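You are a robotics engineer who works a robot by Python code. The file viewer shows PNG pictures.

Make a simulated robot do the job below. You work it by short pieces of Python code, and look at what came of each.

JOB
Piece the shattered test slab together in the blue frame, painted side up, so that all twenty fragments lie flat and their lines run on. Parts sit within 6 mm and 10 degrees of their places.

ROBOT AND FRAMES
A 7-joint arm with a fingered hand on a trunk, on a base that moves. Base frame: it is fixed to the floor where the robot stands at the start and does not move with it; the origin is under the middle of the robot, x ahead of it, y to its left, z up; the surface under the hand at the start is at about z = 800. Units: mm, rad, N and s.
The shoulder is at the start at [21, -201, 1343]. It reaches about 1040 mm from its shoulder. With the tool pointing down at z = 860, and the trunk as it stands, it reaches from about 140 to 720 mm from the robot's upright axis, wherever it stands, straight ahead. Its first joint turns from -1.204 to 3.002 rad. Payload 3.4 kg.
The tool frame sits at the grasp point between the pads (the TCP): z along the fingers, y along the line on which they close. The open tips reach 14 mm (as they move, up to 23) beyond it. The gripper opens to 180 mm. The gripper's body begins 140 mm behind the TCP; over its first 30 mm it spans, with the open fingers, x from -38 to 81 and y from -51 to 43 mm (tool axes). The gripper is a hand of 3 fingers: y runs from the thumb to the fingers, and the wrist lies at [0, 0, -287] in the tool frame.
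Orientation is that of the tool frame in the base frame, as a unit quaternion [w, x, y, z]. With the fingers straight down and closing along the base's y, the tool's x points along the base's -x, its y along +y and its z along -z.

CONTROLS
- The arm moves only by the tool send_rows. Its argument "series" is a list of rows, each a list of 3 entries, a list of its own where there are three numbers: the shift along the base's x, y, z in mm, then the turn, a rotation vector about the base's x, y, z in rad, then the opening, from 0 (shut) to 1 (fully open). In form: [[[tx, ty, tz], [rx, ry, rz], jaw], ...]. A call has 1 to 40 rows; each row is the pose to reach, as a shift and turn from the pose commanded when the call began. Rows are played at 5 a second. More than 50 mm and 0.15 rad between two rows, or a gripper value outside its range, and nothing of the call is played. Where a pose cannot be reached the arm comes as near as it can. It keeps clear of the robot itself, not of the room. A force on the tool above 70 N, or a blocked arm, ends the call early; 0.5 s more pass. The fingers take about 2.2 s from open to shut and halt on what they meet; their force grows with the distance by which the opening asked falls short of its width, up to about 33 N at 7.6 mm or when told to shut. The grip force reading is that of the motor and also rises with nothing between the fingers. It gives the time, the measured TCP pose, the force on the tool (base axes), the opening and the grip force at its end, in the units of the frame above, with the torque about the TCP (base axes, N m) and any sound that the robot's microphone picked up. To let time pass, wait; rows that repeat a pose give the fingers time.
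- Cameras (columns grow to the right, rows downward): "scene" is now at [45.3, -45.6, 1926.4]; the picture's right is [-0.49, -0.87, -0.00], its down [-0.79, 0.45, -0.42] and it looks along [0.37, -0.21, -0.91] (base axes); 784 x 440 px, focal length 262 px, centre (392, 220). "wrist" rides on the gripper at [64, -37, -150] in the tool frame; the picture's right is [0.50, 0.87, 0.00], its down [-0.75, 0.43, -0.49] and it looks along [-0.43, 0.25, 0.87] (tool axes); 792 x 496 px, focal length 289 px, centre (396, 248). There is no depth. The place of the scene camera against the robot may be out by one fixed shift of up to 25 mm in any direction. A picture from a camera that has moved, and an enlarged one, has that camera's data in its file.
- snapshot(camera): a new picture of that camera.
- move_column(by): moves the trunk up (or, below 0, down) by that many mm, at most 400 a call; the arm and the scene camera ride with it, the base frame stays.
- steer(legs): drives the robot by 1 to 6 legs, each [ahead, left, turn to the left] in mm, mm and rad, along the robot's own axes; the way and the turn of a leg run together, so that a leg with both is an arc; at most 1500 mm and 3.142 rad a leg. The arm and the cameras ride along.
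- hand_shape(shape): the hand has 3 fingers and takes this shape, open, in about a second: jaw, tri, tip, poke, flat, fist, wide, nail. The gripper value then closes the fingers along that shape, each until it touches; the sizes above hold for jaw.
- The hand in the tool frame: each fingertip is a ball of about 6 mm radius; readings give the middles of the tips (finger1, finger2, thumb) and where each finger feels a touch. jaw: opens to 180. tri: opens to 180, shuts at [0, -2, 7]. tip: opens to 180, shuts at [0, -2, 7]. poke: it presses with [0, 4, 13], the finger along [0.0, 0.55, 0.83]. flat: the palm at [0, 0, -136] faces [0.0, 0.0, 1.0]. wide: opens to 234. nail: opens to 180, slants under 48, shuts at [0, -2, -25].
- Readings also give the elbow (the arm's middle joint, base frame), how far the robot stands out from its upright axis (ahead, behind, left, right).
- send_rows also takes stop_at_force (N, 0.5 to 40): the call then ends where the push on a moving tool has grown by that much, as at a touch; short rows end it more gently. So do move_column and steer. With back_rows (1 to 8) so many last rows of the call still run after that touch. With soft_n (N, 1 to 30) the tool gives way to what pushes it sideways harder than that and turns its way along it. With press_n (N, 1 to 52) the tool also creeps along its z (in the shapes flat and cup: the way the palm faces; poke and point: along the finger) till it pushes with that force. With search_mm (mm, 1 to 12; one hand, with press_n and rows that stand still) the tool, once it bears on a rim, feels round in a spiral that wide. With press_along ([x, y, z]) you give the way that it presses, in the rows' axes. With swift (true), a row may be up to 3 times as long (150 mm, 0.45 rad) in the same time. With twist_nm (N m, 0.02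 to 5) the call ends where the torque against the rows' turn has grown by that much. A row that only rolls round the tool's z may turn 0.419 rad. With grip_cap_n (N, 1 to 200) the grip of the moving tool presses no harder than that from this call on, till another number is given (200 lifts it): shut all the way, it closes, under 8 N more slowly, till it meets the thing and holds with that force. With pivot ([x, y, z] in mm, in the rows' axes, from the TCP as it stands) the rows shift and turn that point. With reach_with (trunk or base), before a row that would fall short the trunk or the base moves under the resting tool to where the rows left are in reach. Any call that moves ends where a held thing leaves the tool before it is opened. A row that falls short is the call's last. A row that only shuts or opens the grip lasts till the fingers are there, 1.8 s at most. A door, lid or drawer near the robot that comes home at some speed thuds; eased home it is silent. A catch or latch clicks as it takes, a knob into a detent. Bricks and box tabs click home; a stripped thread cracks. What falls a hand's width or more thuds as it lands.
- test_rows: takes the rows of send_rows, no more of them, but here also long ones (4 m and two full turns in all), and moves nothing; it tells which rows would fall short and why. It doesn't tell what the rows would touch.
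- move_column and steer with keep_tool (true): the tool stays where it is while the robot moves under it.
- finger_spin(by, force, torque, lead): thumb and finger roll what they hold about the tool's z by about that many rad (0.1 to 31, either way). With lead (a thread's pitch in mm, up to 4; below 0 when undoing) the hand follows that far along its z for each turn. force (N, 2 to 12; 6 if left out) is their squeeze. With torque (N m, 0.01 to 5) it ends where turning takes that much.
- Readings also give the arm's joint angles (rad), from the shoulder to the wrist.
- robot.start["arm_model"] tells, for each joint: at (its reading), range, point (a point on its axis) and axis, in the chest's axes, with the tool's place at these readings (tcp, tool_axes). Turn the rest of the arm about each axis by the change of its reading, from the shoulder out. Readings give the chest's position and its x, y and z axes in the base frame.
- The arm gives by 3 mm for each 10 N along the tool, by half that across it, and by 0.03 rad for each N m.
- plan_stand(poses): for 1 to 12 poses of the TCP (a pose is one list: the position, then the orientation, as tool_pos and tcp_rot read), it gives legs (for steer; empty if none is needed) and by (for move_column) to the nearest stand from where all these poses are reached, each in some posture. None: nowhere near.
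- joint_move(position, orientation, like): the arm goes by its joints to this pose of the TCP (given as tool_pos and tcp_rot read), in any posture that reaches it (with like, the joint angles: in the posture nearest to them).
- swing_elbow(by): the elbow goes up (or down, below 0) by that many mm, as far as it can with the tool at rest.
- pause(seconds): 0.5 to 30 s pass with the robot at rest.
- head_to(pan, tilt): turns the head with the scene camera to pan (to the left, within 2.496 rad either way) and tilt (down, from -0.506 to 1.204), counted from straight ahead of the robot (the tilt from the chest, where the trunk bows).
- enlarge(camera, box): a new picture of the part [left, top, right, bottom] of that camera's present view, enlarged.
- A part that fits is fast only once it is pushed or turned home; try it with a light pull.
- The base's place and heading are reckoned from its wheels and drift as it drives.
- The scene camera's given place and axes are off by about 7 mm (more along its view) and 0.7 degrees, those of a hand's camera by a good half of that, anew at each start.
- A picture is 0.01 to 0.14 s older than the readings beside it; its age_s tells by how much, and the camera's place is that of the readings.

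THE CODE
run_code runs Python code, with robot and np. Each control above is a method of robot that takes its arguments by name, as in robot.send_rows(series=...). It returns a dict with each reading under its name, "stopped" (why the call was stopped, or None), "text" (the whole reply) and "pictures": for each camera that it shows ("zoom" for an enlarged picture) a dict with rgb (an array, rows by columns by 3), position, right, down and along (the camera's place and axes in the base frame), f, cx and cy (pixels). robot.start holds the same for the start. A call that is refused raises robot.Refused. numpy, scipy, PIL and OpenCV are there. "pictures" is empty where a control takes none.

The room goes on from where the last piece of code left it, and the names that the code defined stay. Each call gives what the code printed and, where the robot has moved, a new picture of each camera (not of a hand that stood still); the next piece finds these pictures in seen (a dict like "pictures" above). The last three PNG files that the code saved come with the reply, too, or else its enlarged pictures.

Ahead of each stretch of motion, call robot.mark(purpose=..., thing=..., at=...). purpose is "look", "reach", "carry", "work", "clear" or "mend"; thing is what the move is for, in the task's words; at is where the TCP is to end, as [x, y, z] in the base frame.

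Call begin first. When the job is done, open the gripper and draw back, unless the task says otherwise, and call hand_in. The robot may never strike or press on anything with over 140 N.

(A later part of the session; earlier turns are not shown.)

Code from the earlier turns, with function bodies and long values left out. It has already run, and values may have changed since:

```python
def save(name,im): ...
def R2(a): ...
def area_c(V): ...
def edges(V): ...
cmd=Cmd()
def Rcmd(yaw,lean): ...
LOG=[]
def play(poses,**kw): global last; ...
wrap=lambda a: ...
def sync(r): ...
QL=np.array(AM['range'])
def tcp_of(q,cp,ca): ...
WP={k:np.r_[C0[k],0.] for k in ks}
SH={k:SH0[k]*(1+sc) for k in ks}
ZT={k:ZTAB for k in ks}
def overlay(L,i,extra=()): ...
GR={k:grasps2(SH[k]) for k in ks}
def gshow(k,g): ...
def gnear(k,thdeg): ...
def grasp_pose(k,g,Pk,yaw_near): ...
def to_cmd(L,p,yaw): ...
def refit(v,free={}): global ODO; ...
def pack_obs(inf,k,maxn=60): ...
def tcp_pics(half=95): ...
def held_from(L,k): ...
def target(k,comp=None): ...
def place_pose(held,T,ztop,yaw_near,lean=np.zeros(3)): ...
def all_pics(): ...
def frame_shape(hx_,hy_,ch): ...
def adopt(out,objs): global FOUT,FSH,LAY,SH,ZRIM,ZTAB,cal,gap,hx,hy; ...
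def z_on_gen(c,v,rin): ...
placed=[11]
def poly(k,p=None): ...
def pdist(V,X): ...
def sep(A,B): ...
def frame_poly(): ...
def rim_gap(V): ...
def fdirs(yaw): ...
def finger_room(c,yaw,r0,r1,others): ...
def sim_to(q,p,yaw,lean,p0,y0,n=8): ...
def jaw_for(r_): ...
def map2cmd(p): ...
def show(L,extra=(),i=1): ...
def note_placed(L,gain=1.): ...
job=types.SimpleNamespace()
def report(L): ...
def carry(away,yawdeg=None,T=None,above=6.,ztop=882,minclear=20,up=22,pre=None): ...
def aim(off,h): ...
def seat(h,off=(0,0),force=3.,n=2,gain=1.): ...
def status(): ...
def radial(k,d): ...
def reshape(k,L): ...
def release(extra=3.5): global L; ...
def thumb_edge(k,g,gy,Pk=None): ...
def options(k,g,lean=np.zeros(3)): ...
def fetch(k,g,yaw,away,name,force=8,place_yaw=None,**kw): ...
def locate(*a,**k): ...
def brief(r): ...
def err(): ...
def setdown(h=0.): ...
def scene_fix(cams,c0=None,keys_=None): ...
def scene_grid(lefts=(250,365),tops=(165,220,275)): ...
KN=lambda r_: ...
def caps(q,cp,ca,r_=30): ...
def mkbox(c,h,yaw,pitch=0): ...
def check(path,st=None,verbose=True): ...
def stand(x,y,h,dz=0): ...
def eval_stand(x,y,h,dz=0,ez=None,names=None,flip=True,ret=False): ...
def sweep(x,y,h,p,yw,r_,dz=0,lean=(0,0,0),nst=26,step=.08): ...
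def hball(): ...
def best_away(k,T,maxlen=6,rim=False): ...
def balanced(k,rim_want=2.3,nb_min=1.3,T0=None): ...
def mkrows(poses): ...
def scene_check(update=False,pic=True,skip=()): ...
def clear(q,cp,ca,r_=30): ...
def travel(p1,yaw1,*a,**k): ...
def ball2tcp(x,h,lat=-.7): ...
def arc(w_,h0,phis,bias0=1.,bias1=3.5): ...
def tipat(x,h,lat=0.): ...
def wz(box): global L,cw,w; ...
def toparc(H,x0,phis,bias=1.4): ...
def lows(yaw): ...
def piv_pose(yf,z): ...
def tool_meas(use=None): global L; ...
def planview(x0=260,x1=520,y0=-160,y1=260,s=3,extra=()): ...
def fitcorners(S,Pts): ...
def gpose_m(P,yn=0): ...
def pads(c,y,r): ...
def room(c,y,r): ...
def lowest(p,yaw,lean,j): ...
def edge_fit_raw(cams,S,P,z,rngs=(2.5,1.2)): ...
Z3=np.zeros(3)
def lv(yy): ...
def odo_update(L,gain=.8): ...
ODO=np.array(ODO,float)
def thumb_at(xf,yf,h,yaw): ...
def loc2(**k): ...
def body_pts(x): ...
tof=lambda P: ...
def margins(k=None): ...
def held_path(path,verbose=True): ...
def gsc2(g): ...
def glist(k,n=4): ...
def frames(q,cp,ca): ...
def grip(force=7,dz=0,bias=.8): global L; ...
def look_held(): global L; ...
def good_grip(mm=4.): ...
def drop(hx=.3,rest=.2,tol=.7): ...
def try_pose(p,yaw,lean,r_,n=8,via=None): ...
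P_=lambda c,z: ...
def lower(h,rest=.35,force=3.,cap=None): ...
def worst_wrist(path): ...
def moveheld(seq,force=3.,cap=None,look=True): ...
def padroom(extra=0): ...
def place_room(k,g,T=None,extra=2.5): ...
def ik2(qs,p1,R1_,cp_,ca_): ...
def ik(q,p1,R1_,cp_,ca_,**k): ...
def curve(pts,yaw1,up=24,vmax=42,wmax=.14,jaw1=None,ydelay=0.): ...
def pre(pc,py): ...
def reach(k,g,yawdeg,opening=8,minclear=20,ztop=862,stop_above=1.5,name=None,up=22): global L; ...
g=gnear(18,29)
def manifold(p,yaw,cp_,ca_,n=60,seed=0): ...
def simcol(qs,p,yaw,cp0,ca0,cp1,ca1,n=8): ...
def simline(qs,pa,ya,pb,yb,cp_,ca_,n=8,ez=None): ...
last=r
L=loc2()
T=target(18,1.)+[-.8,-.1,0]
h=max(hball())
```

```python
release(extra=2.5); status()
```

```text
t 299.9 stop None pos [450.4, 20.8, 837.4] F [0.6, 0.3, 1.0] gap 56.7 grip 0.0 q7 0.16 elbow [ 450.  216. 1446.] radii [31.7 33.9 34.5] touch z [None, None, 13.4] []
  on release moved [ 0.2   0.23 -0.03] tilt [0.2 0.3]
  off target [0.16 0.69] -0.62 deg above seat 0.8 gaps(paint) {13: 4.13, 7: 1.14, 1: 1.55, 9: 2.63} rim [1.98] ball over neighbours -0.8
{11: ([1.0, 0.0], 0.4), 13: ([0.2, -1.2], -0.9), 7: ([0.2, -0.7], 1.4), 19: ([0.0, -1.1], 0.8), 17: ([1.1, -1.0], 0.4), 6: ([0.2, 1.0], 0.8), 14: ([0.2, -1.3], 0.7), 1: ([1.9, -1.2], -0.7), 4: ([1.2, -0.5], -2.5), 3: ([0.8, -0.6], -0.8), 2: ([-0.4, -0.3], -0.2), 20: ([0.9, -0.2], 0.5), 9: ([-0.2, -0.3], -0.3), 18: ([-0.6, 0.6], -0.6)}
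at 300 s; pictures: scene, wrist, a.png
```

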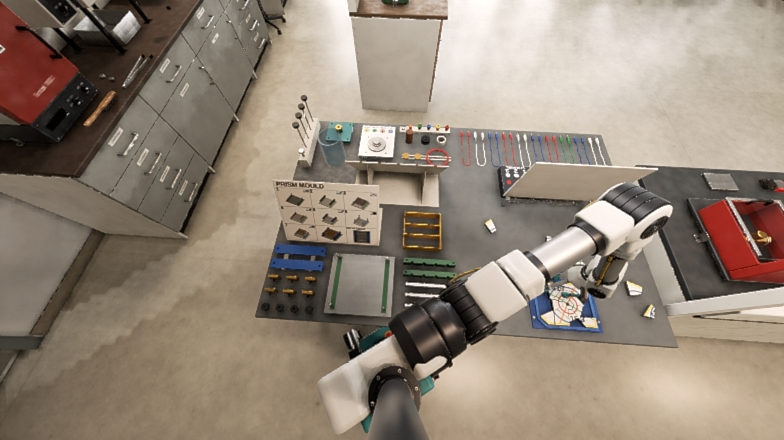

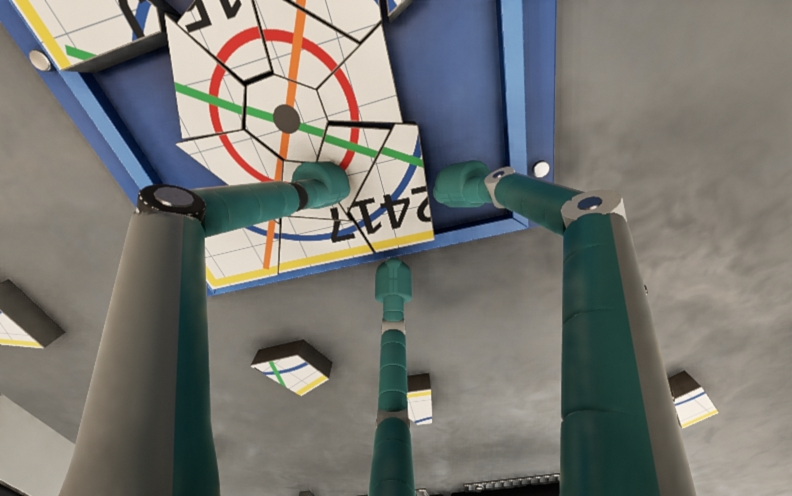

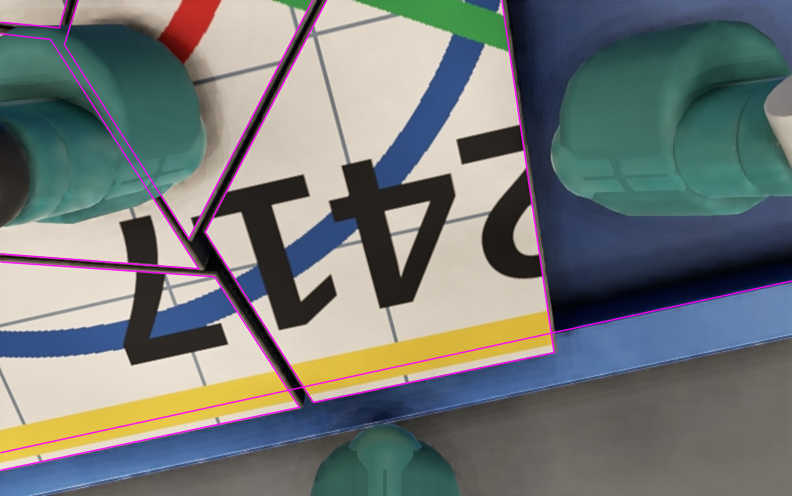

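```python
print(last['text'])
for l in LOG[:8]: print(l['clock'],l['tool_pos'],l['joint angles'],l['robot x, y, heading'],l['elbow'],l['stopped'])
for k in (12,5,8,10,15,16): print(k,np.round(WP[k],2),np.round(target(k,1.),2))
```

```text
clock: 299.9
tool_pos: [450.4, 20.8, 837.4]
tcp_rot: [-0.001, 0.35, 0.937, -0.001]
force: [0.6, 0.3, 1.0]
mean force: [0.42, 0.39, 0.33]
moment: [-0.01, 0.04, 0.02]
finger_gap: 56.7
grip_force: 0.0
shape: jaw
fingertips: [[27.5, 15.7, 7.3], [-30.0, 15.8, 6.3], [0.2, -34.5, 6.7]]
touch: [-, -, [-2.2, -37.7, 13.4]]
joint angles: [-0.061, 1.922, -1.906, 1.744, 1.108, 0.426, 0.157]
elbow: [450.3, 215.6, 1446.5]
joints allow a turn about the tool's z of: [2.967, -4.712]
trunk travel left (down, up): [-449.0, 93.0]
robot x, y, heading: [96.8, 667.0, 0.629]
stands out: [274.0, 293.0, 262.0, 792.0]
chest position: [105.1, 658.8, 1343.2]
chest axes: [[0.8074, 0.59, -0.0047], [-0.5899, 0.8074, 0.0069], [0.0079, -0.0028, 1.0]]
head pan, tilt: [-0.517, 1.127]
stops so far: 1
1.7 [500.5, -184.0, 984.9] [1.087, 0.81, -1.073, 1.717, -1.88, 1.744, 2.217] [1.1, 3.1, -0.001] [279.1, -459.4, 1220.8] stopped in row 4: the arm was blocked; the commanded pose is now the measured one
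7.6 [588.6, -260.6, 869.3] [0.885, 1.108, -1.049, 1.358, -1.836, 1.398, 1.124] [65.3, 173.6, 0.0] [248.6, -359.4, 1230.9] None
10.1 [597.5, -253.8, 827.3] [0.866, 1.045, -1.089, 1.272, -1.855, 1.328, 0.593] [65.3, 173.6, 0.0] [262.5, -347.5, 1211.6] None
11.6 [597.1, -255.6, 823.4] [0.86, 1.044, -1.089, 1.26, -1.854, 1.321, 0.585] [65.2, 173.6, 0.0] [266.2, -343.6, 1208.8] None
15.3 [385.1, -25.9, 856.5] [0.84, 1.065, -1.297, 2.157, -2.07, 1.45, -0.14] [65.2, 173.6, 0.0] [251.9, -346.7, 1208.1] None
16.5 [387.7, -21.7, 835.0] [0.799, 1.04, -1.3, 2.115, -2.107, 1.421, -0.056] [65.2, 173.6, 0.0] [251.4, -344.1, 1190.2] None
17.6 [385.3, -22.9, 828.9] [0.791, 1.04, -1.306, 2.107, -2.117, 1.407, -0.061] [65.2, 173.6, 0.0] [251.2, -340.6, 1193.4] None
18.4 [385.0, -23.2, 828.7] [0.791, 1.042, -1.306, 2.108, -2.117, 1.407, -0.061] [65.2, 173.6, 0.0] [250.7, -342.2, 1193.7] None
12 [ 701.05 -288.67    0.  ] [440.03  63.53   1.41]
5 [701.24 256.69   0.  ] [392.41  61.53   0.93]
8 [647.29  -3.2    0.  ] [359.46  63.41  -1.54]
10 [581.81 -99.58   0.  ] [363.28 -98.56   4.25]
15 [ 480.36 -311.94    0.  ] [412.33 -99.53   5.09]
16 [ 394.06 -349.21    0.  ] [318.44 -48.3    2.34]
at 300 s; pictures: none, as the robot has not moved
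```

```python
def closure(k,g):
    E=edges(SH[k]); a=np.sort([np.degrees(np.arctan2(*E[e][3][::-1]))%360 for e in g['es']]); return int(np.max(np.diff(np.r_[a,a[0]+360])))
for k in (12,5,8,10,15,16):
    print('--',k,'normals now',[int(np.degrees(np.arctan2(e[3][1],e[3][0]))) for e in edges(poly(k))],'Δ',round(np.degrees(wrap(target(k)[2]-WP[k][2]))),'area',int(abs(area_c(SH[k])[0])))
    seen_={}
    for g in sorted(GR[k],key=gsc2):
        if min(g['es'])>=0: seen_.setdefault(tuple(sorted(g['es'])),g)
    for g in seen_.values():
        if g['mg']>3: gshow(k,g); print('        max gap between normals',closure(k,g),place_room(k,g))
```

```text
-- 12 normals now [11, -78, -170, 84] Δ 81 area 2891
12 (3, 2, 0) th 100 r 36.1 mg [21.4  9.9  8.3] dev [ 15.  31. -32.] c [1.  0.6] score 34
        max gap between normals 182 [(2, -21.3, 18), (3, 12.8, 18), (0, 49.0, 18)]
12 (0, 2, 1) th 35 r 35.4 mg [ 7.6 13.9 18.5] dev [ 23. -34.  -7.] c [-0.8 -1.1] score 37
        max gap between normals 177 [(2, -21.8, 18), (0, 47.1, 18), (1, 11.0, 18)]
-- 5 normals now [-67, -142, 121, 39] Δ 53 area 1590
5 (3, 2, 0) th 28 r 24.4 mg [15.7 23.  19.1] dev [-11.  26. -25.] c [6.2 3.7] score 30
        max gap between normals 170 [(2, 3.5, 6), (3, 46.0, 18), (0, -3.3, 18)]
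5 (2, 1, 0) th 88 r 25.9 mg [13.8 11.3 20.2] dev [-34. -10.  35.] c [-7.4 -3.8] score 39
        max gap between normals 189 [(1, -22.9, 7), (2, 13.3, 6), (0, 12.9, 18)]
-- 8 normals now [0, -65, -178, 83] Δ -89 area 1561
8 (3, 2, 1) th 69 r 23.6 mg [25.5 21.7 22.9] dev [-14.   8.  14.] c [-4.3 -0. ] score 17
        max gap between normals 148 [(2, 13.7, 6), (3, 10.2, 18), (1, -22.1, 6)]
-- 10 normals now [-58, -174, 115, 28] Δ -116 area 1804
10 (2, 1, 0) th 89 r 29.4 mg [ 7.3 16.9  6.7] dev [-26.  24.  28.] c [-0.8  0.8] score 31
        max gap between normals 174 [(1, -24.4, 4), (2, 14.6, 3), (0, -19.5, 2)]
-- 15 normals now [-19, -112, -167, 91] Δ -68 area 2171
15 (3, 2, 0) th 87 r 28.6 mg [29.   7.9 18.9] dev [ -4.  14. -14.] c [-1.  -0.4] score 15
        max gap between normals 147 [(2, -13.3, 4), (3, -24.0, 20), (0, 31.7, 20)]
-- 16 normals now [-49, -108, 171, 48] Δ 134 area 1204
16 (3, 2, 1) th 32 r 21.1 mg [28.4 16.7 21. ] dev [-16. -20.  21.] c [-6.3  2. ] score 25
        max gap between normals 156 [(2, -23.9, 2), (3, 19.0, 14), (1, -21.4, 19)]
16 (3, 1, 0) th 86 r 23.6 mg [25.   7.6  5.8] dev [ 38. -45.  15.] c [ 8.6 -7.9] score 51
        max gap between normals 203 [(1, -19.4, 19), (3, 17.1, 2), (0, -19.2, 14)]
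at 300 s; pictures: none, as the robot has not moved
```

```python
GS={12:gnear(12,35),5:gnear(5,28),8:gnear(8,69),10:gnear(10,89),15:gnear(15,87),16:gnear(16,32)}
def simseq(x,y,h,plan,dz=0,verbose=False):
    qs=np.array(last['joint angles']); pa=np.array([470,-20,875.]); ya=cmd.yaw; x0,y0,h0=last['robot x, y, heading']; out=[]
    cp_,ca_=stand(x0,y0,h0); qs,er,el=simline(qs,cmd.p,ya,pa,ya,cp_,ca_,3); mer=0
    for f_ in np.arange(1,11)/10:
        cp_,ca_=stand(x0+f_*(x-x0),y0+f_*(y-y0),h0+f_*(np.radians(h)-h0),dz*f_); qs,er,el=ik(qs,pa,Rcmd(ya,Z3).as_matrix(),cp_,ca_); mer=max(mer,er)
    out.append('drive e%.0f'%mer)
    for k,yd in plan:
        gp,gy=grasp_pose(k,GS[k],WP[k],np.radians(yd)); T=target(k); dl=wrap(T[2]-WP[k][2])
        for nm,pb,yb in (('%d'%k,gp,gy),('>',np.r_[T[:2]+R2(T[2])@GS[k]['c'],838],gy+dl)):
            mer=0; worst=(999,); mg_=9
            for f_ in np.arange(1,9)/8:
                qs,er,el=ik(qs,pa+f_*(pb-pa),Rcmd(ya+f_*(yb-ya),Z3).as_matrix(),cp_,ca_); mer=max(mer,er); mg_=min(mg_,np.minimum(qs-QL[:,0],QL[:,1]-qs).min())
                worst=min([worst]+[(v[0],b[:3],v[1]) for b,v in clear(qs,cp_,ca_,36).items() if b!='table'])
            out.append('%s e%.0f m%.2f %s'%(nm,mer,mg_,'%d%s'%worst[:2] if worst[0]<70 else '')); pa,ya=pb,yb
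            if verbose: print(nm,round(np.degrees(yb)),np.round(qs,2),np.round(el),round(mer,1),worst)
    return out
plan=[(12,-115),(5,-2),(8,39),(10,-61),(15,-63),(16,-118)]
for st in ((110,370,36),(110,370,30),(110,330,36),(110,320,25),(110,400,20)): print(st,simseq(*st,plan))
```

```text
(110, 370, 36) ['drive e0', '12 e0 m0.21 50pan', '> e0 m0.04 ', '5 e0 m0.05 59pan', '> e0 m0.04 ', '8 e0 m0.11 ', '> e0 m0.04 ', '10 e0 m0.11 ', '> e0 m0.12 ', '15 e0 m0.06 ', '> e0 m0.14 ', '16 e0 m0.04 25pos', '> e5 m0.01 65pos']
(110, 370, 30) ['drive e0', '12 e0 m0.21 57pan', '> e0 m0.04 ', '5 e0 m0.05 59pan', '> e0 m0.04 ', '8 e0 m0.10 ', '> e0 m0.04 ', '10 e0 m0.12 ', '> e0 m0.05 ', '15 e0 m0.20 60pos', '> e0 m0.36 ', '16 e0 m0.04 25pos', '> e0 m0.11 65pos']
(110, 330, 36) ['drive e0', '12 e0 m0.15 61pan', '> e0 m0.04 ', '5 e0 m0.05 59pan', '> e0 m0.04 ', '8 e0 m0.11 ', '> e0 m0.01 ', '10 e0 m0.09 ', '> e0 m-0.49 ', '15 e0 m-0.35 40pos', '> e0 m-0.25 65pos', '16 e0 m-0.24 25pos', '> e0 m0.08 65pos']
(110, 320, 25) ['drive e0', '12 e0 m0.15 ', '> e0 m0.04 ', '5 e29 m0.01 64pan', '> e9 m0.01 ', '8 e0 m0.11 ', '> e3 m0.01 ', '10 e0 m0.08 ', '> e0 m-0.43 ', '15 e0 m-0.26 42pos', '> e0 m-0.18 67pos', '16 e0 m-0.18 25pos', '> e0 m0.20 65pos']
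(110, 400, 20) ['drive e0', '12 e45 m0.01 ', '> e12 m0.01 ', '5 e31 m0.01 37pan', '> e11 m0.01 63pan', '8 e16 m-0.38 ', '> e8 m-1.20 ', '10 e0 m-1.89 ', '> e0 m-2.62 ', '15 e0 m-2.58 ', '> e0 m-2.18 ', '16 e0 m-2.27 25pos', '> e0 m-1.91 65pos']
at 300 s; pictures: none, as the robot has not moved
```

```python
print(QL.T)
for st in ((108,372,31),(100,385,34)):
    print(st); simseq(*st,plan,verbose=True)
```

```text
[[-1.15192 -0.40143 -2.56563  0.03491 -2.86234 -2.00713 -3.00197]
 [ 2.96706  2.56563  2.56563  2.51327  2.86234  2.00713  3.00197]]
(108, 372, 31)
12 -115 [ 0.57  1.54 -1.42  0.88  2.18 -0.93  0.11] [ 451. -107. 1307.] 0.2 (56, 'pan', 'cross')
> -34 [ 0.36  1.9  -1.69  2.47  0.42 -0.62  0.75] [ 390. -132. 1430.] 0.1 (98, 'pan', 'cross')
5 -2 [ 0.65  1.18 -1.09  1.9   1.13 -1.31 -0.3 ] [ 506.  -29. 1213.] 0.2 (59, 'pan', 'cross')
> 51 [-0.29  1.94 -1.33  2.46 -0.14 -0.54 -0.15] [ 453.  -89. 1446.] 0.1 (89, 'pan', 'cross')
8 39 [-0.83  2.18 -0.69  1.89  0.56  0.09 -0.24] [ 542.   14. 1460.] 0.0 (122, 'pan', 'cross')
> -49 [-0.42  1.93 -1.32  2.47 -0.34 -0.6   1.78] [ 465.  -84. 1436.] 0.2 (157, 'pan', 'cross')
10 -61 [-0.36  1.97 -1.15  1.75 -0.13  0.19  1.89] [ 466.  -77. 1451.] 0.0 (187, 'pan', 'cross')
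> -177 [ 0.75  2.17 -2.29  2.28  0.4  -0.3   2.86] [ 271. -153. 1474.] 0.1 (214, 'pan', 'cross')
15 -63 [ 0.78  1.92 -2.31  1.32 -0.14  0.5   1.52] [ 341. -157. 1405.] 0.1 (64, 'pos', 'cross')
> -131 [ 0.41  2.06 -2.    2.16  0.11 -0.14  2.52] [ 348. -132. 1481.] 0.0 (90, 'pos', 'cross')
16 -118 [ 0.77  1.95 -2.53  1.42  0.34  0.45  1.98] [ 325. -159. 1415.] 0.3 (25, 'pos', 'f150')
> 16 [ 0.28  2.02 -2.09  2.21 -0.78 -0.28  0.8 ] [ 368. -128. 1473.] 0.3 (65, 'pos', 'f150')
(100, 385, 34)
12 -115 [ 0.64  1.5  -1.62  0.69  2.39 -0.96 -0.05] [ 472.  -69. 1292.] 0.2 (48, 'pan', 'cross')
> -34 [ 0.54  1.96 -1.9   2.45  0.43 -0.58  0.69] [ 378. -116. 1438.] 0.2 (90, 'pan', 'cross')
5 -2 [ 0.72  1.29 -1.22  1.91  1.19 -1.2  -0.29] [ 512.  -19. 1248.] 0.1 (59, 'pan', 'cross')
> 51 [ 0.22  1.94 -1.81  2.46 -0.01 -0.53 -0.38] [ 411.  -97. 1448.] 0.3 (89, 'pan', 'cross')
8 39 [-0.96  2.29 -0.68  1.95  1.49  0.19 -1.03] [ 573.   94. 1457.] 0.1 (122, 'pan', 'cross')
> -49 [-1.12  2.22 -0.53  2.5   2.85  0.66 -0.9 ] [ 581.   82. 1412.] 16.3 (157, 'pan', 'cross')
10 -61 [-0.57  2.04 -0.85  1.85  2.5  -0.13 -0.55] [ 511.  -10. 1457.] 0.0 (182, 'pan', 'cross')
> -177 [-0.11  2.02 -1.52  2.21  2.82  0.21  0.88] [ 445.  -62. 1479.] 0.2 (200, 'pan', 'cross')
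15 -63 [ 1.17  2.06 -2.22  1.45  2.07 -0.63 -0.81] [ 300. -150. 1386.] 0.1 (87, 'pos', 'palm')
> -131 [-0.45  2.06 -1.24  2.21  2.47  0.26  0.55] [ 491.  -24. 1475.] 0.1 (113, 'pos', 'palm')
16 -118 [ 1.27  2.21 -2.33  1.45  2.07 -0.64 -0.02] [ 237. -156. 1385.] 0.1 (25, 'pos', 'f150')
> 16 [ 1.02  2.36 -2.53  2.38  0.43 -0.46 -0.71] [ 195. -140. 1457.] 0.3 (65, 'pos', 'f150')
at 300 s; pictures: none, as the robot has not moved
```

```python
pv=map2cmd(np.array([622,55,872.])); path=travel(pv,np.radians(-110),jaw_for(GS[12]['r']+8),Z3,ztop=866,up=16); m,ok=check(path); assert ok and m>25
robot.mark(purpose='reach',thing='slab fragment 12',at=map2cmd(np.r_[WP[12][:2],822.]).tolist()); r=play(path)
x0,y0,h0=r['robot x, y, heading']; tgt=np.array([105.,372.]); dh=np.radians(31)-h0
d_=R2(-(h0+dh/2))@(tgt-[x0,y0]); print(d_,dh)
qs=np.array(r['joint angles'])
for f_ in (0,.5,1):
    cp_,ca_=stand(x0+f_*(tgt[0]-x0),y0+f_*(tgt[1]-y0),h0+f_*dh); print(np.round(tcp_of(qs,cp_,ca_)[0]),{b:v for b,v in clear(qs,cp_,ca_,44).items() if v[0]<150})
```

```text
check 12 rows {'table': (68, 'm150')} q7 0.19..1.93 ikerr 0.2 | every row is in reach
t 303.7 stop None pos [621.1, 57.8, 870.6] F [0.4, 0.2, -0.1] gap 75.1 grip 0.2 q7 1.92 elbow [ 526.  286. 1441.] radii [43.1 44.3 43.6] touch z [] []
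[-156.06889946 -250.46903725] -0.08794793188175787
[613.  60. 876.] {'panel': (143, 'cross'), 'table': (100, 'm270')}
[ 590. -110.  876.] {'table': (100, 'm270')}
[ 566. -278.  876.] {'post': (135, 'cross'), 'table': (100, 'm270')}
at 304 s; pictures: scene, wrist
```

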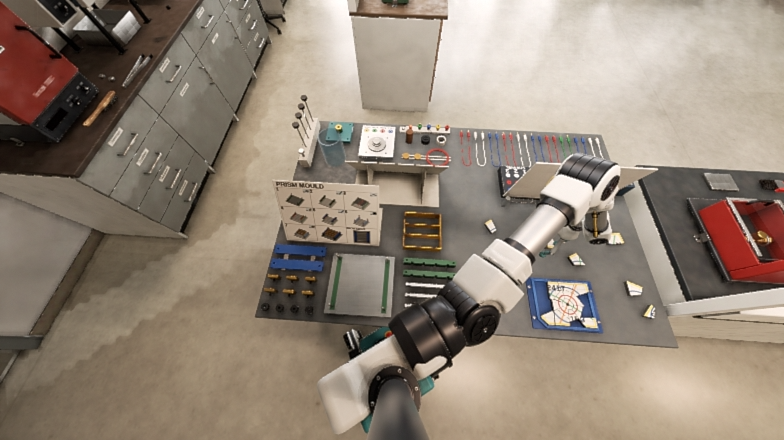

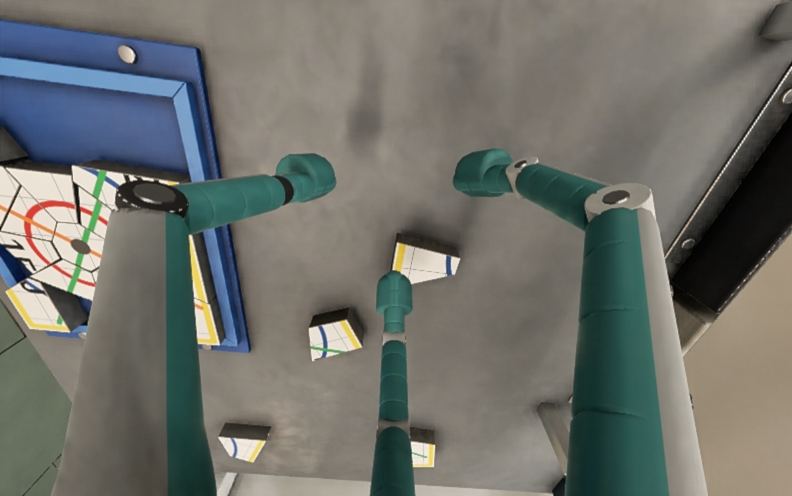

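```python
z=robot.enlarge(camera='scene',box=[505,268,635,341])['pictures']['zoom']; save('s.png',z['rgb'])
r=robot.steer(legs=[[float(d_[0]),float(d_[1]),float(dh)]]); last=r; brief(r); print(r['robot x, y, heading'],r['joint angles'])
j_=cmd.jaw; sync(r); cmd.jaw=j_; print(cmd.p,np.degrees(cmd.yaw),np.degrees(cmd.lean))
pics=all_pics(); L=locate(pics,sp=8,first=(12,7,3.5,1.5)); print({j:(f[1]['n'],f[1]['rms']) for j,f in L['fits'].items()},L['d'],L['p'])
L2=dict(L); L2['P']={j:WP[j] for j in WP}; L2['Z']=ZT; save('a.png',overlay(L2,0))
```

```text
t 306.3 stop None pos [576.2, -279.3, 869.0] F [-0.4, 0.8, -0.3] gap 75.2 grip 0.0 q7 1.92 elbow [ 502.  -46. 1442.] radii [43.1 44.3 43.6] touch z [] []
[104.5, 368.7, 0.546] [-0.707, 2.019, -1.29, 1.518, 0.866, 0.613, 1.922]
[ 576.2 -279.3  869. ] -114.75039734564763 [0.28960731 0.18538829 0.00046853]
  tool-cmd [-4.9 -1.9  1.6] {}
{12: (68, 0.04), 15: (105, 0.08), 16: (29, 0.03)} [-1.41981016e+00  1.72564712e+00  1.96433966e-01  3.44604755e-04
  2.35166917e-03  1.23764874e-03] [ 571.29604323 -281.21806733  870.63343754]
at 306 s; pictures: scene, wrist, s.png, a.png
```

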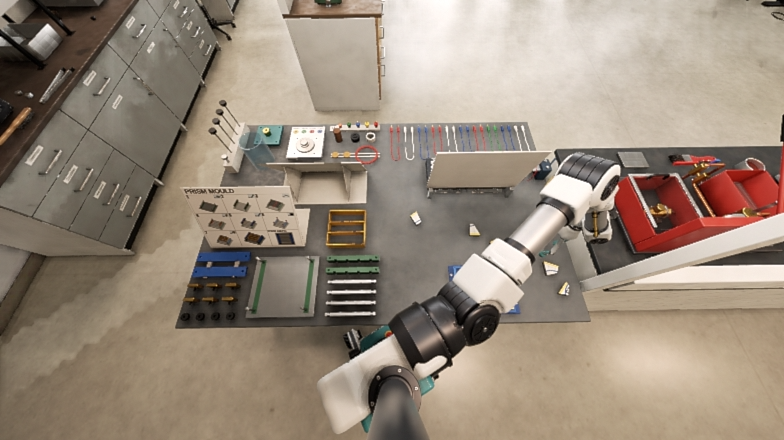

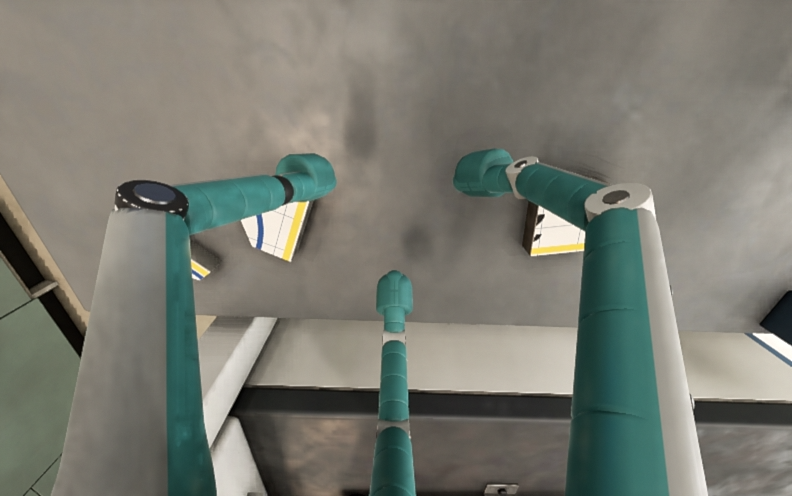

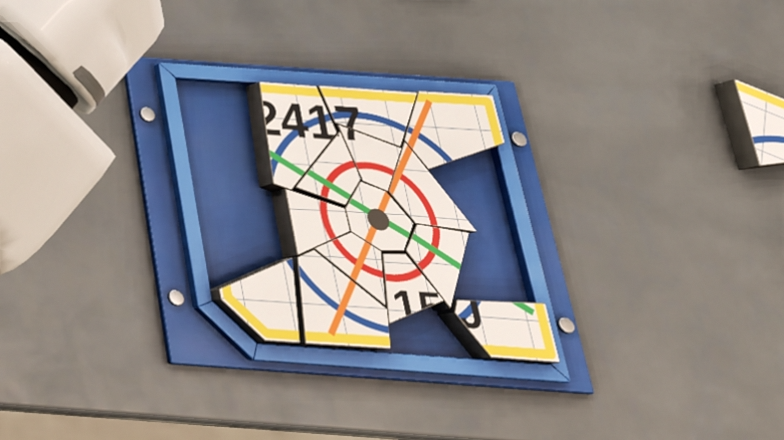

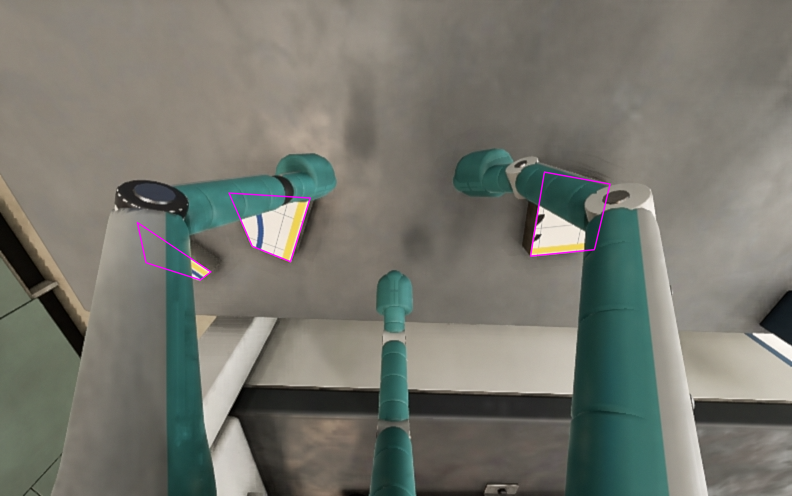

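```python
odo_update(L); g=GS[12]; gshow(12,g)
reach(12,g,-115,up=0,ztop=None); assert not last['stopped']; print(last['joint angles'])
reshape(12,L); grip(10,bias=0); print(last['fingertips'])
```

```text
12 (0, 2, 1) th 35 r 35.4 mg [ 7.6 13.9 18.5] dev [ 23. -34.  -7.] c [-0.8 -1.1] score 37
pick yaw -115 f1,f2,thumb on [0, 1, 2] room [99 99 99]
check 8 rows {'table': (49, 'm270')} q7 1.99..2.71 ikerr 9.9 | every row is in reach
t 310.4 stop None pos [703.2, -286.6, 822.9] F [-0.7, -0.6, 0.3] gap 75.2 grip 0.0 q7 2.84 elbow [ 436. -111. 1289.] radii [43.1 44.3 43.6] touch z [] []
  tool-cmd [-5.9 -4.   1.3] {12: ([0.5, -0.7, -0.2], 184, 0.06)}
  seen [12, 15] [-1.9 -1.1  1. ]
to grip [ 1.77  0.28 -1.28] 0.0 deg
[-0.202, 1.517, -0.916, 0.607, -0.548, 0.981, 2.841]
reshape 12 [[-0.05, -0.01], [0.03, -0.01], [-0.05, 0.02], [-0.01, 0.03]]
t 312.2 stop None pos [705.8, -286.3, 822.1] F [0.2, -0.9, 0.2] gap 54.2 grip 10.0 q7 2.85 elbow [ 438. -110. 1290.] radii [34.  31.3 30.4] touch z [7.6, 7.0, 5.2] []
  tool-cmd [-6.3 -4.1  1.6] {12: ([-0.5, 3.3, -3.0], 146, 0.07)}
held [ 4.23 -1.16  2.19] depth 5.0
contacts (edge, margin, off face) [(0, 13.1, 1.0), (1, 20.6, 1.1), (2, 24.6, 0.2)]
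[[29.1, 17.5, 6.3], [-27.3, 15.3, 6.9], [-0.1, -30.4, 6.5]]
at 312 s; pictures: scene, wrist, a.png
```

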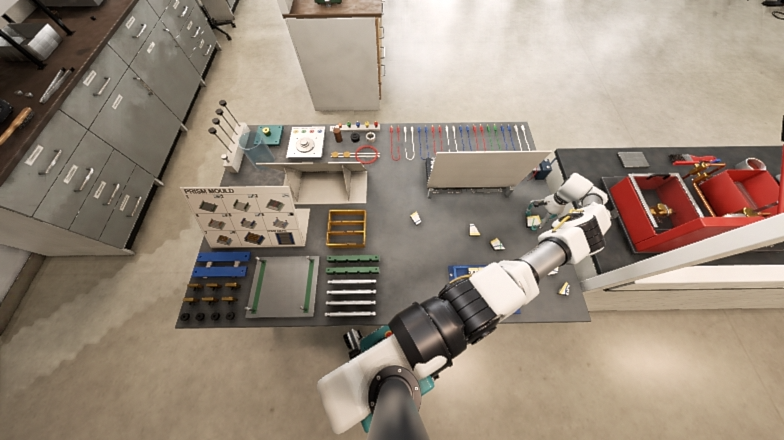

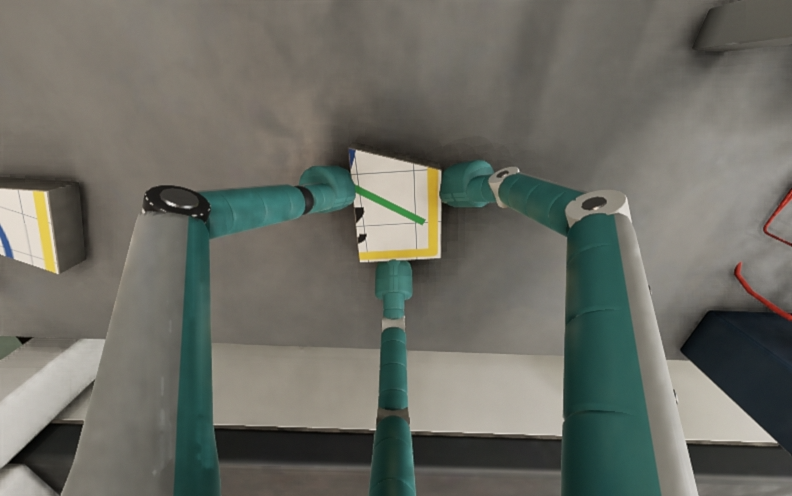

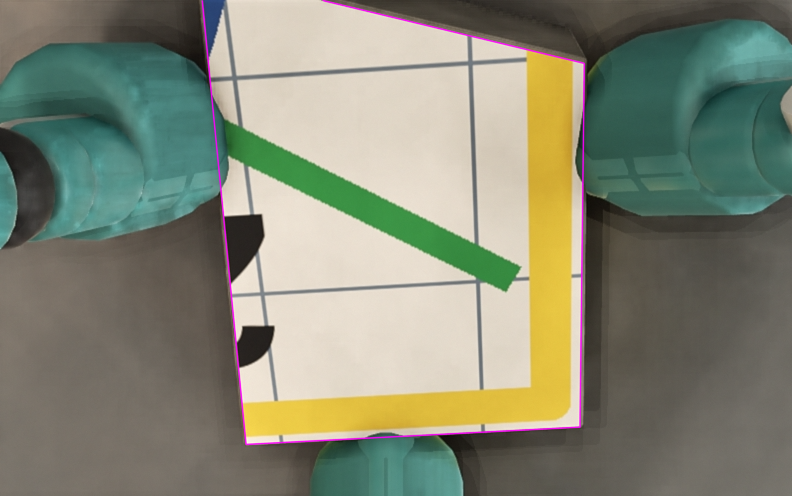

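```python
assert good_grip()
T=target(12,1.)+[-.8,-.9,0]
for o in ((0,0),(.5,3.5)): V=poly(12,T+np.r_[o,0]); print(o,{j:round(sep(V,poly(j)),2) for j in (18,7)},np.round(rim_gap(V)[rim_gap(V)<9],2))
VIA=(570,20); carry((.5,3.5),T=T,above=6.,ztop=854,up=24); print(last['joint angles']); margins(); print(hball())
```

```text
(0, 0) {18: np.float64(-0.14), 7: np.float64(7.21)} [2.32 2.27]
(0.5, 3.5) {18: np.float64(3.36), 7: np.float64(10.71)} [ 1.66 -1.2 ]
check 15 rows {'table': (52, 'm270')} q7 2.34..2.84 ikerr 0.3 | every row is in reach
t 316.6 stop None pos [445.5, 66.0, 851.5] F [-0.4, -0.4, -1.1] gap 53.6 grip 9.8 q7 2.35 elbow [ 554.   56. 1484.] radii [34.6 30.8 30.4] touch z [6.8, 6.2, 5.8] []
  off target [0.91 1.43] 1.43 deg above seat 23.1 gaps(paint) {7: 7.66, 18: 0.5} rim [0.75 0.14] ball over neighbours 12.2
  seen {3: 120, 4: 115, 6: 31, 7: 121, 8: 158, 9: 93, 10: 86, 11: 114, 13: 51, 14: 46, 17: 96, 18: 95, 19: 63, 20: 63, 'F': 168, 1: 81, 12: 145} d [ 2.7 -1.2 -0.4] tilt [-0.1 -0.1]
[-0.857, 2.295, -0.857, 2.276, -0.836, -0.354, 2.354]
contacts (edge, margin, off face) [(0, 13.0, -0.7), (1, 20.0, 1.1), (2, 24.4, 0.6)]
[np.float64(1.062775849765444), np.float64(1.3904385376072241), np.float64(10.736393590138732)]
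at 317 s; pictures: scene, wrist, a.png
```

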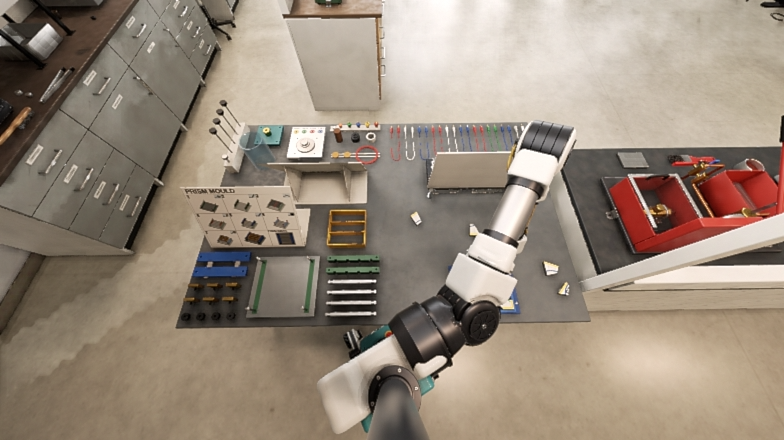

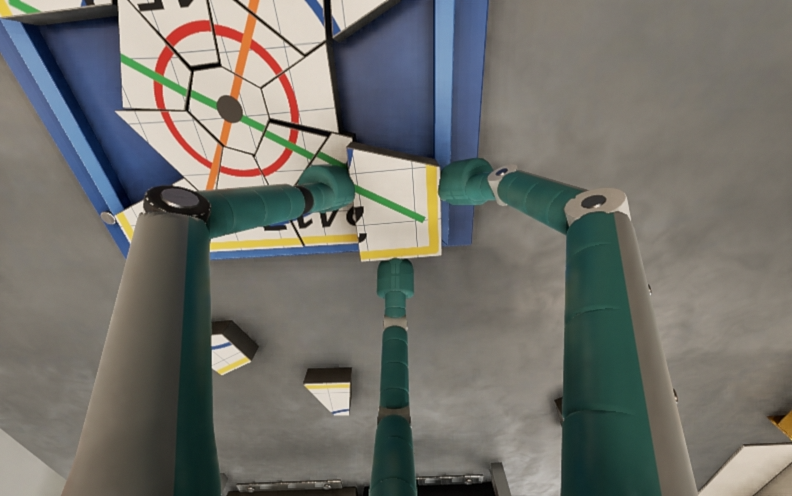

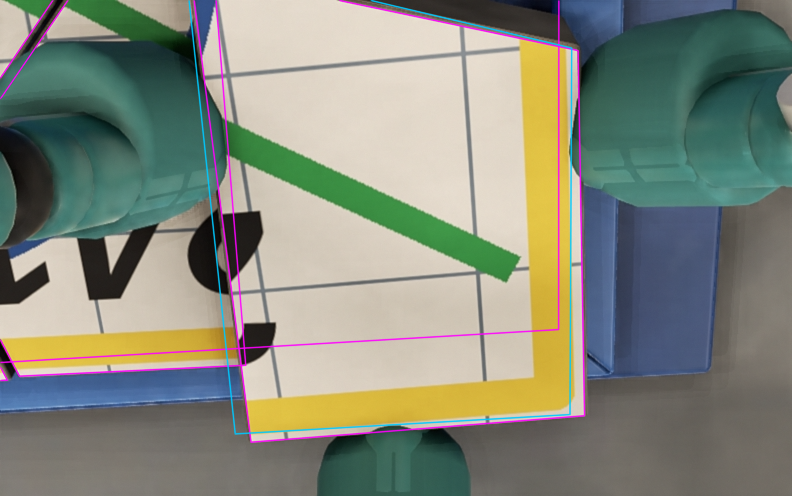

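```python
odo_update(L); h=max(hball())
moveheld([((.4,3.),22),((.4,3.2),17),((.4,2.8),h+1.2),((.2,1.),h+.8),((0,.1),h+.7)],cap=5.5); margins(); status()
```

```text
t 318.0 stop None pos [444.7, 64.7, 840.4] F [-0.1, 0.3, -0.6] gap 53.4 grip 5.7 q7 2.34 elbow [ 559.   48. 1466.] radii [35.1 31.5 32.3] touch z [7.5, 7.4, 6.5] []
  off target [1.12 0.55] -0.32 deg above seat 10.7 gaps(paint) {7: 8.06, 18: 1.27} rim [1.08 1.7 ] ball over neighbours 0.4
  seen {3: 100, 4: 111, 7: 117, 8: 158, 9: 79, 10: 87, 11: 112, 13: 40, 14: 42, 17: 88, 18: 83, 19: 60, 20: 57, 'F': 134, 1: 65, 12: 151} d [-1.   0.5 -1.3] tilt [ 0.3 -0.5]
contacts (edge, margin, off face) [(0, 12.5, 0.3), (1, 21.8, 0.4), (2, 24.5, 0.1)]
{11: ([1.2, -0.0], 0.2), 13: ([0.2, -1.2], -0.9), 7: ([0.3, -0.7], 1.3), 19: ([0.2, -1.1], 0.7), 17: ([1.2, -1.1], 0.4), 6: ([0.2, 1.0], 0.8), 14: ([0.5, -2.0], 0.6), 1: ([2.0, -1.2], -0.6), 4: ([1.5, -0.6], -2.5), 3: ([1.0, -0.6], -0.8), 2: ([-0.4, -0.3], -0.2), 20: ([1.2, -0.4], 0.5), 9: ([-0.1, 3.9], -0.2), 18: ([-0.3, 0.2], -0.2)}
at 318 s; pictures: scene, wrist, a.png
```

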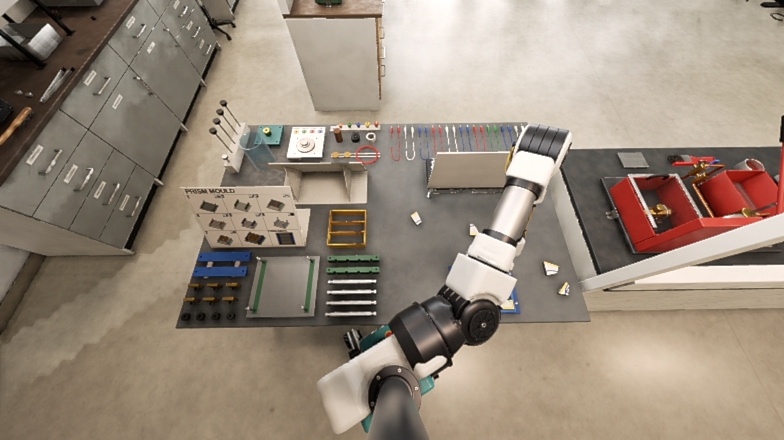

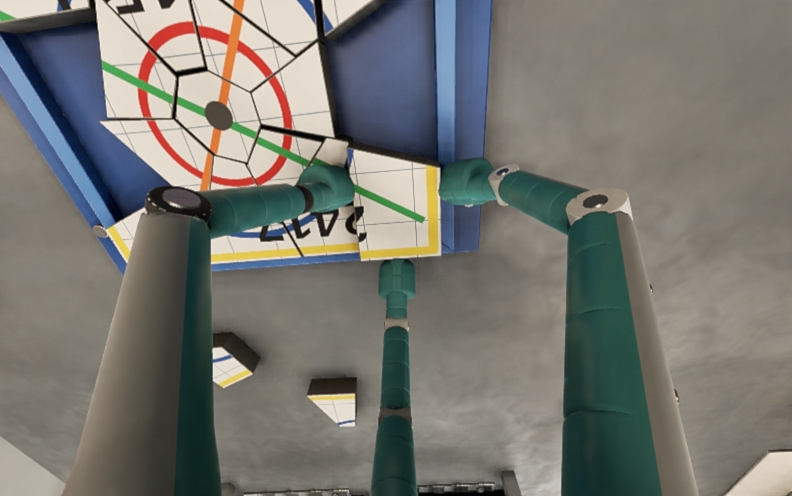

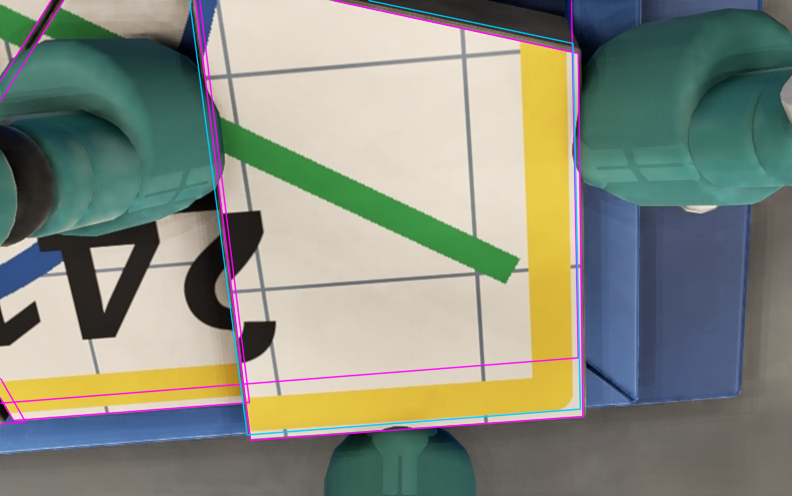

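```python
WP[9]=target(9,1.)+[-.2,-.3,np.radians(-.3)]
def note_placed(L,gain=1.):
    for j in placed:
        if j in L['P'] and L['fits'][j][1]['cond']>1.5 and 'F' in L['P']:
            if np.linalg.norm((L['P'][j]-WP[j])[:2])>3. and j!=job.k: print('   big jump ignored',j,np.round(L['P'][j]-WP[j],1)); continue
            WP[j]=WP[j]+gain*(L['P'][j]-WP[j])
moveheld([((.1,.1),h+.6)])
rg=rim_gap(poly(12,L['P'][12])); 
if not last['stopped'] and rg.min()>1.7: release(extra=2.5); status()
```

```text
t 318.6 stop None pos [444.1, 63.0, 839.4] F [0.4, 0.5, -1.9] gap 53.6 grip 5.8 q7 2.33 elbow [ 555.   52. 1471.] radii [35.1 31.5 32.3] touch z [6.9, 7.7, 6.6] []
  off target [ 0.43 -0.31] -0.35 deg above seat 11.3 gaps(paint) {7: 7.33, 18: 1.2} rim [1.8  2.51] ball over neighbours 1.2
  seen {3: 113, 4: 117, 6: 26, 7: 122, 8: 159, 9: 81, 10: 86, 11: 118, 13: 39, 14: 47, 17: 100, 18: 83, 19: 63, 20: 58, 'F': 135, 1: 62, 12: 153} d [-0.4  0.8 -0.2] tilt [ 0.1 -0.6]
t 319.9 stop None pos [443.8, 64.2, 839.7] F [-1.1, 0.2, 0.1] gap 67.8 grip 0.1 q7 2.33 elbow [ 555.   52. 1471.] radii [40.2 39.9 40. ] touch z [] []
  on release moved [-2.02  0.2   0.12] tilt [-0.2  0.4]
  off target [-1.59 -0.1 ] -0.22 deg above seat -0.4 gaps(paint) {7: 7.54, 18: 1.38} rim [3.86 2.27] ball over neighbours 1.1
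{11: ([1.3, -0.2], 0.2), 13: ([0.4, -1.3], -0.9), 7: ([0.4, -0.9], 1.3), 19: ([0.4, -1.3], 0.6), 17: ([1.4, -1.3], 0.5), 6: ([0.2, 1.0], 0.8), 14: ([0.7, -2.1], 0.6), 1: ([2.0, -1.6], -0.2), 4: ([1.7, -0.7], -2.5), 3: ([1.2, -0.7], -0.7), 2: ([-0.4, -0.3], -0.2), 20: ([1.3, -0.1], 0.4), 9: ([0.1, -0.3], -0.2), 18: ([-0.3, -0.6], -0.2), 12: ([-2.4, -1.0], -0.2)}
at 320 s; pictures: scene, wrist, a.png
```

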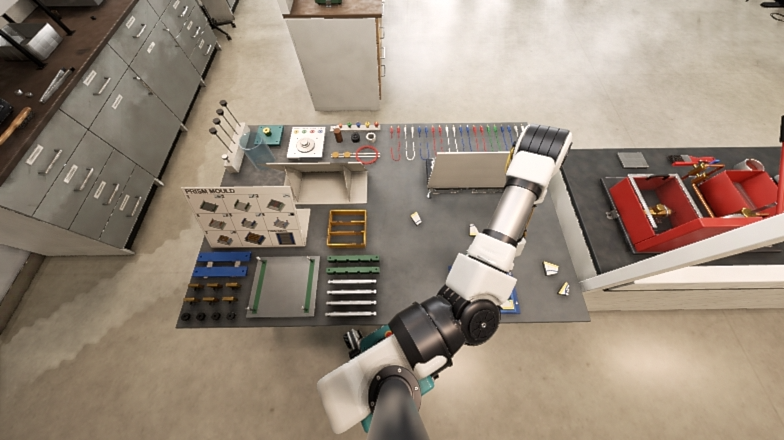

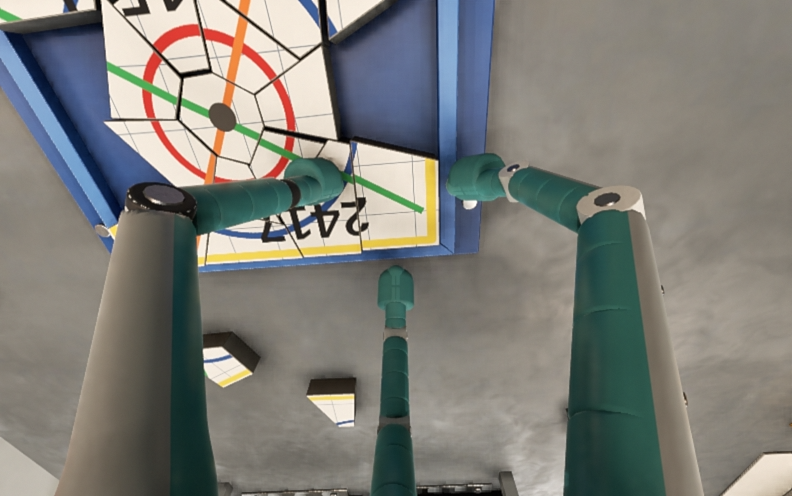

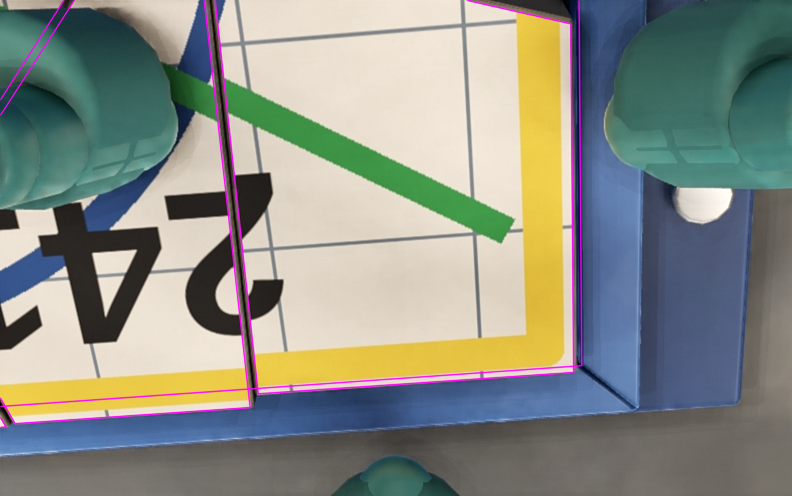

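```python
g=GS[5]; gshow(5,g); gp,gy=grasp_pose(5,g,WP[5],np.radians(-2)); pc=map2cmd(gp)
path=travel(pc+[0,0,26],gy,jaw_for(g['r']+8),Z3,ztop=862,up=14)+[(pc,gy,Z3,jaw_for(g['r']+8))]; print(worst_wrist(path)); check(path)
qq=np.array(last['joint angles']); cp_,ca_=np.array(last['chest position']),np.array(last['chest axes'])
for p_,y_,l_,j_ in path:
    qq,er,el=ik(qq,p_,Rcmd(y_,l_).as_matrix(),cp_,ca_); print(np.round(p_),np.round(qq,2),round(er,1),np.round(el),clear(qq,cp_,ca_,33)['panel'])
```

```text
5 (3, 2, 0) th 28 r 24.4 mg [15.7 23.  19.1] dev [-11.  26. -25.] c [6.2 3.7] score 30
[246, 245, 233, 198, 162, 127, 92, 58, 25, 0, -5, -2]
check 12 rows {'panel': (14, 'cross'), 'table': (48, 'm270')} q7 1.82..2.35 ikerr 3.9 | every row is in reach
[444.  64. 843.] [-0.89  2.27 -0.83  2.25 -0.8  -0.36  2.34] 0.1 [ 554.   45. 1471.] (273, 'fore1')
[444.  64. 853.] [-0.85  2.29 -0.86  2.27 -0.82 -0.34  2.35] 0.2 [ 550.   45. 1482.] (279, 'fore2')
[456.  73. 857.] [-0.84  2.31 -0.83  2.26 -0.81 -0.31  2.35] 0.0 [ 551.   53. 1489.] (272, 'fore2')
[490.  99. 860.] [-0.84  2.37 -0.73  2.23 -0.78 -0.22  2.35] 0.0 [ 556.   75. 1498.] (244, 'fore2')
[524. 125. 862.] [-0.85  2.41 -0.63  2.17 -0.75 -0.12  2.34] 0.0 [ 560.   92. 1504.] (208, 'cross')
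[558. 152. 862.] [-0.86  2.43 -0.53  2.1  -0.73 -0.03  2.32] 0.0 [ 564.  105. 1505.] (169, 'cross')
[593. 178. 861.] [-0.89  2.45 -0.42  2.02 -0.71  0.07  2.29] 0.0 [ 568.  115. 1501.] (132, 'cross')
[627. 204. 859.] [-0.93  2.45 -0.32  1.92 -0.69  0.17  2.26] 0.0 [ 575.  124. 1492.] (95, 'cross')
[661. 230. 855.] [-0.99  2.46 -0.21  1.81 -0.68  0.26  2.21] 0.0 [ 582.  133. 1479.] (60, 'cross')
[695. 256. 851.] [-1.05  2.46 -0.11  1.69 -0.65  0.36  2.14] 0.0 [ 590.  143. 1462.] (25, 'cross')
[707. 265. 846.] [-1.09  2.47 -0.07  1.64 -0.64  0.38  2.11] 0.0 [ 593.  148. 1453.] (14, 'cross')
[707. 265. 820.] [-1.14  2.56 -0.17  1.67 -0.28  0.25  1.82] 3.9 [ 599.  180. 1446.] (38, 'cross')
at 320 s; pictures: scene, wrist
```

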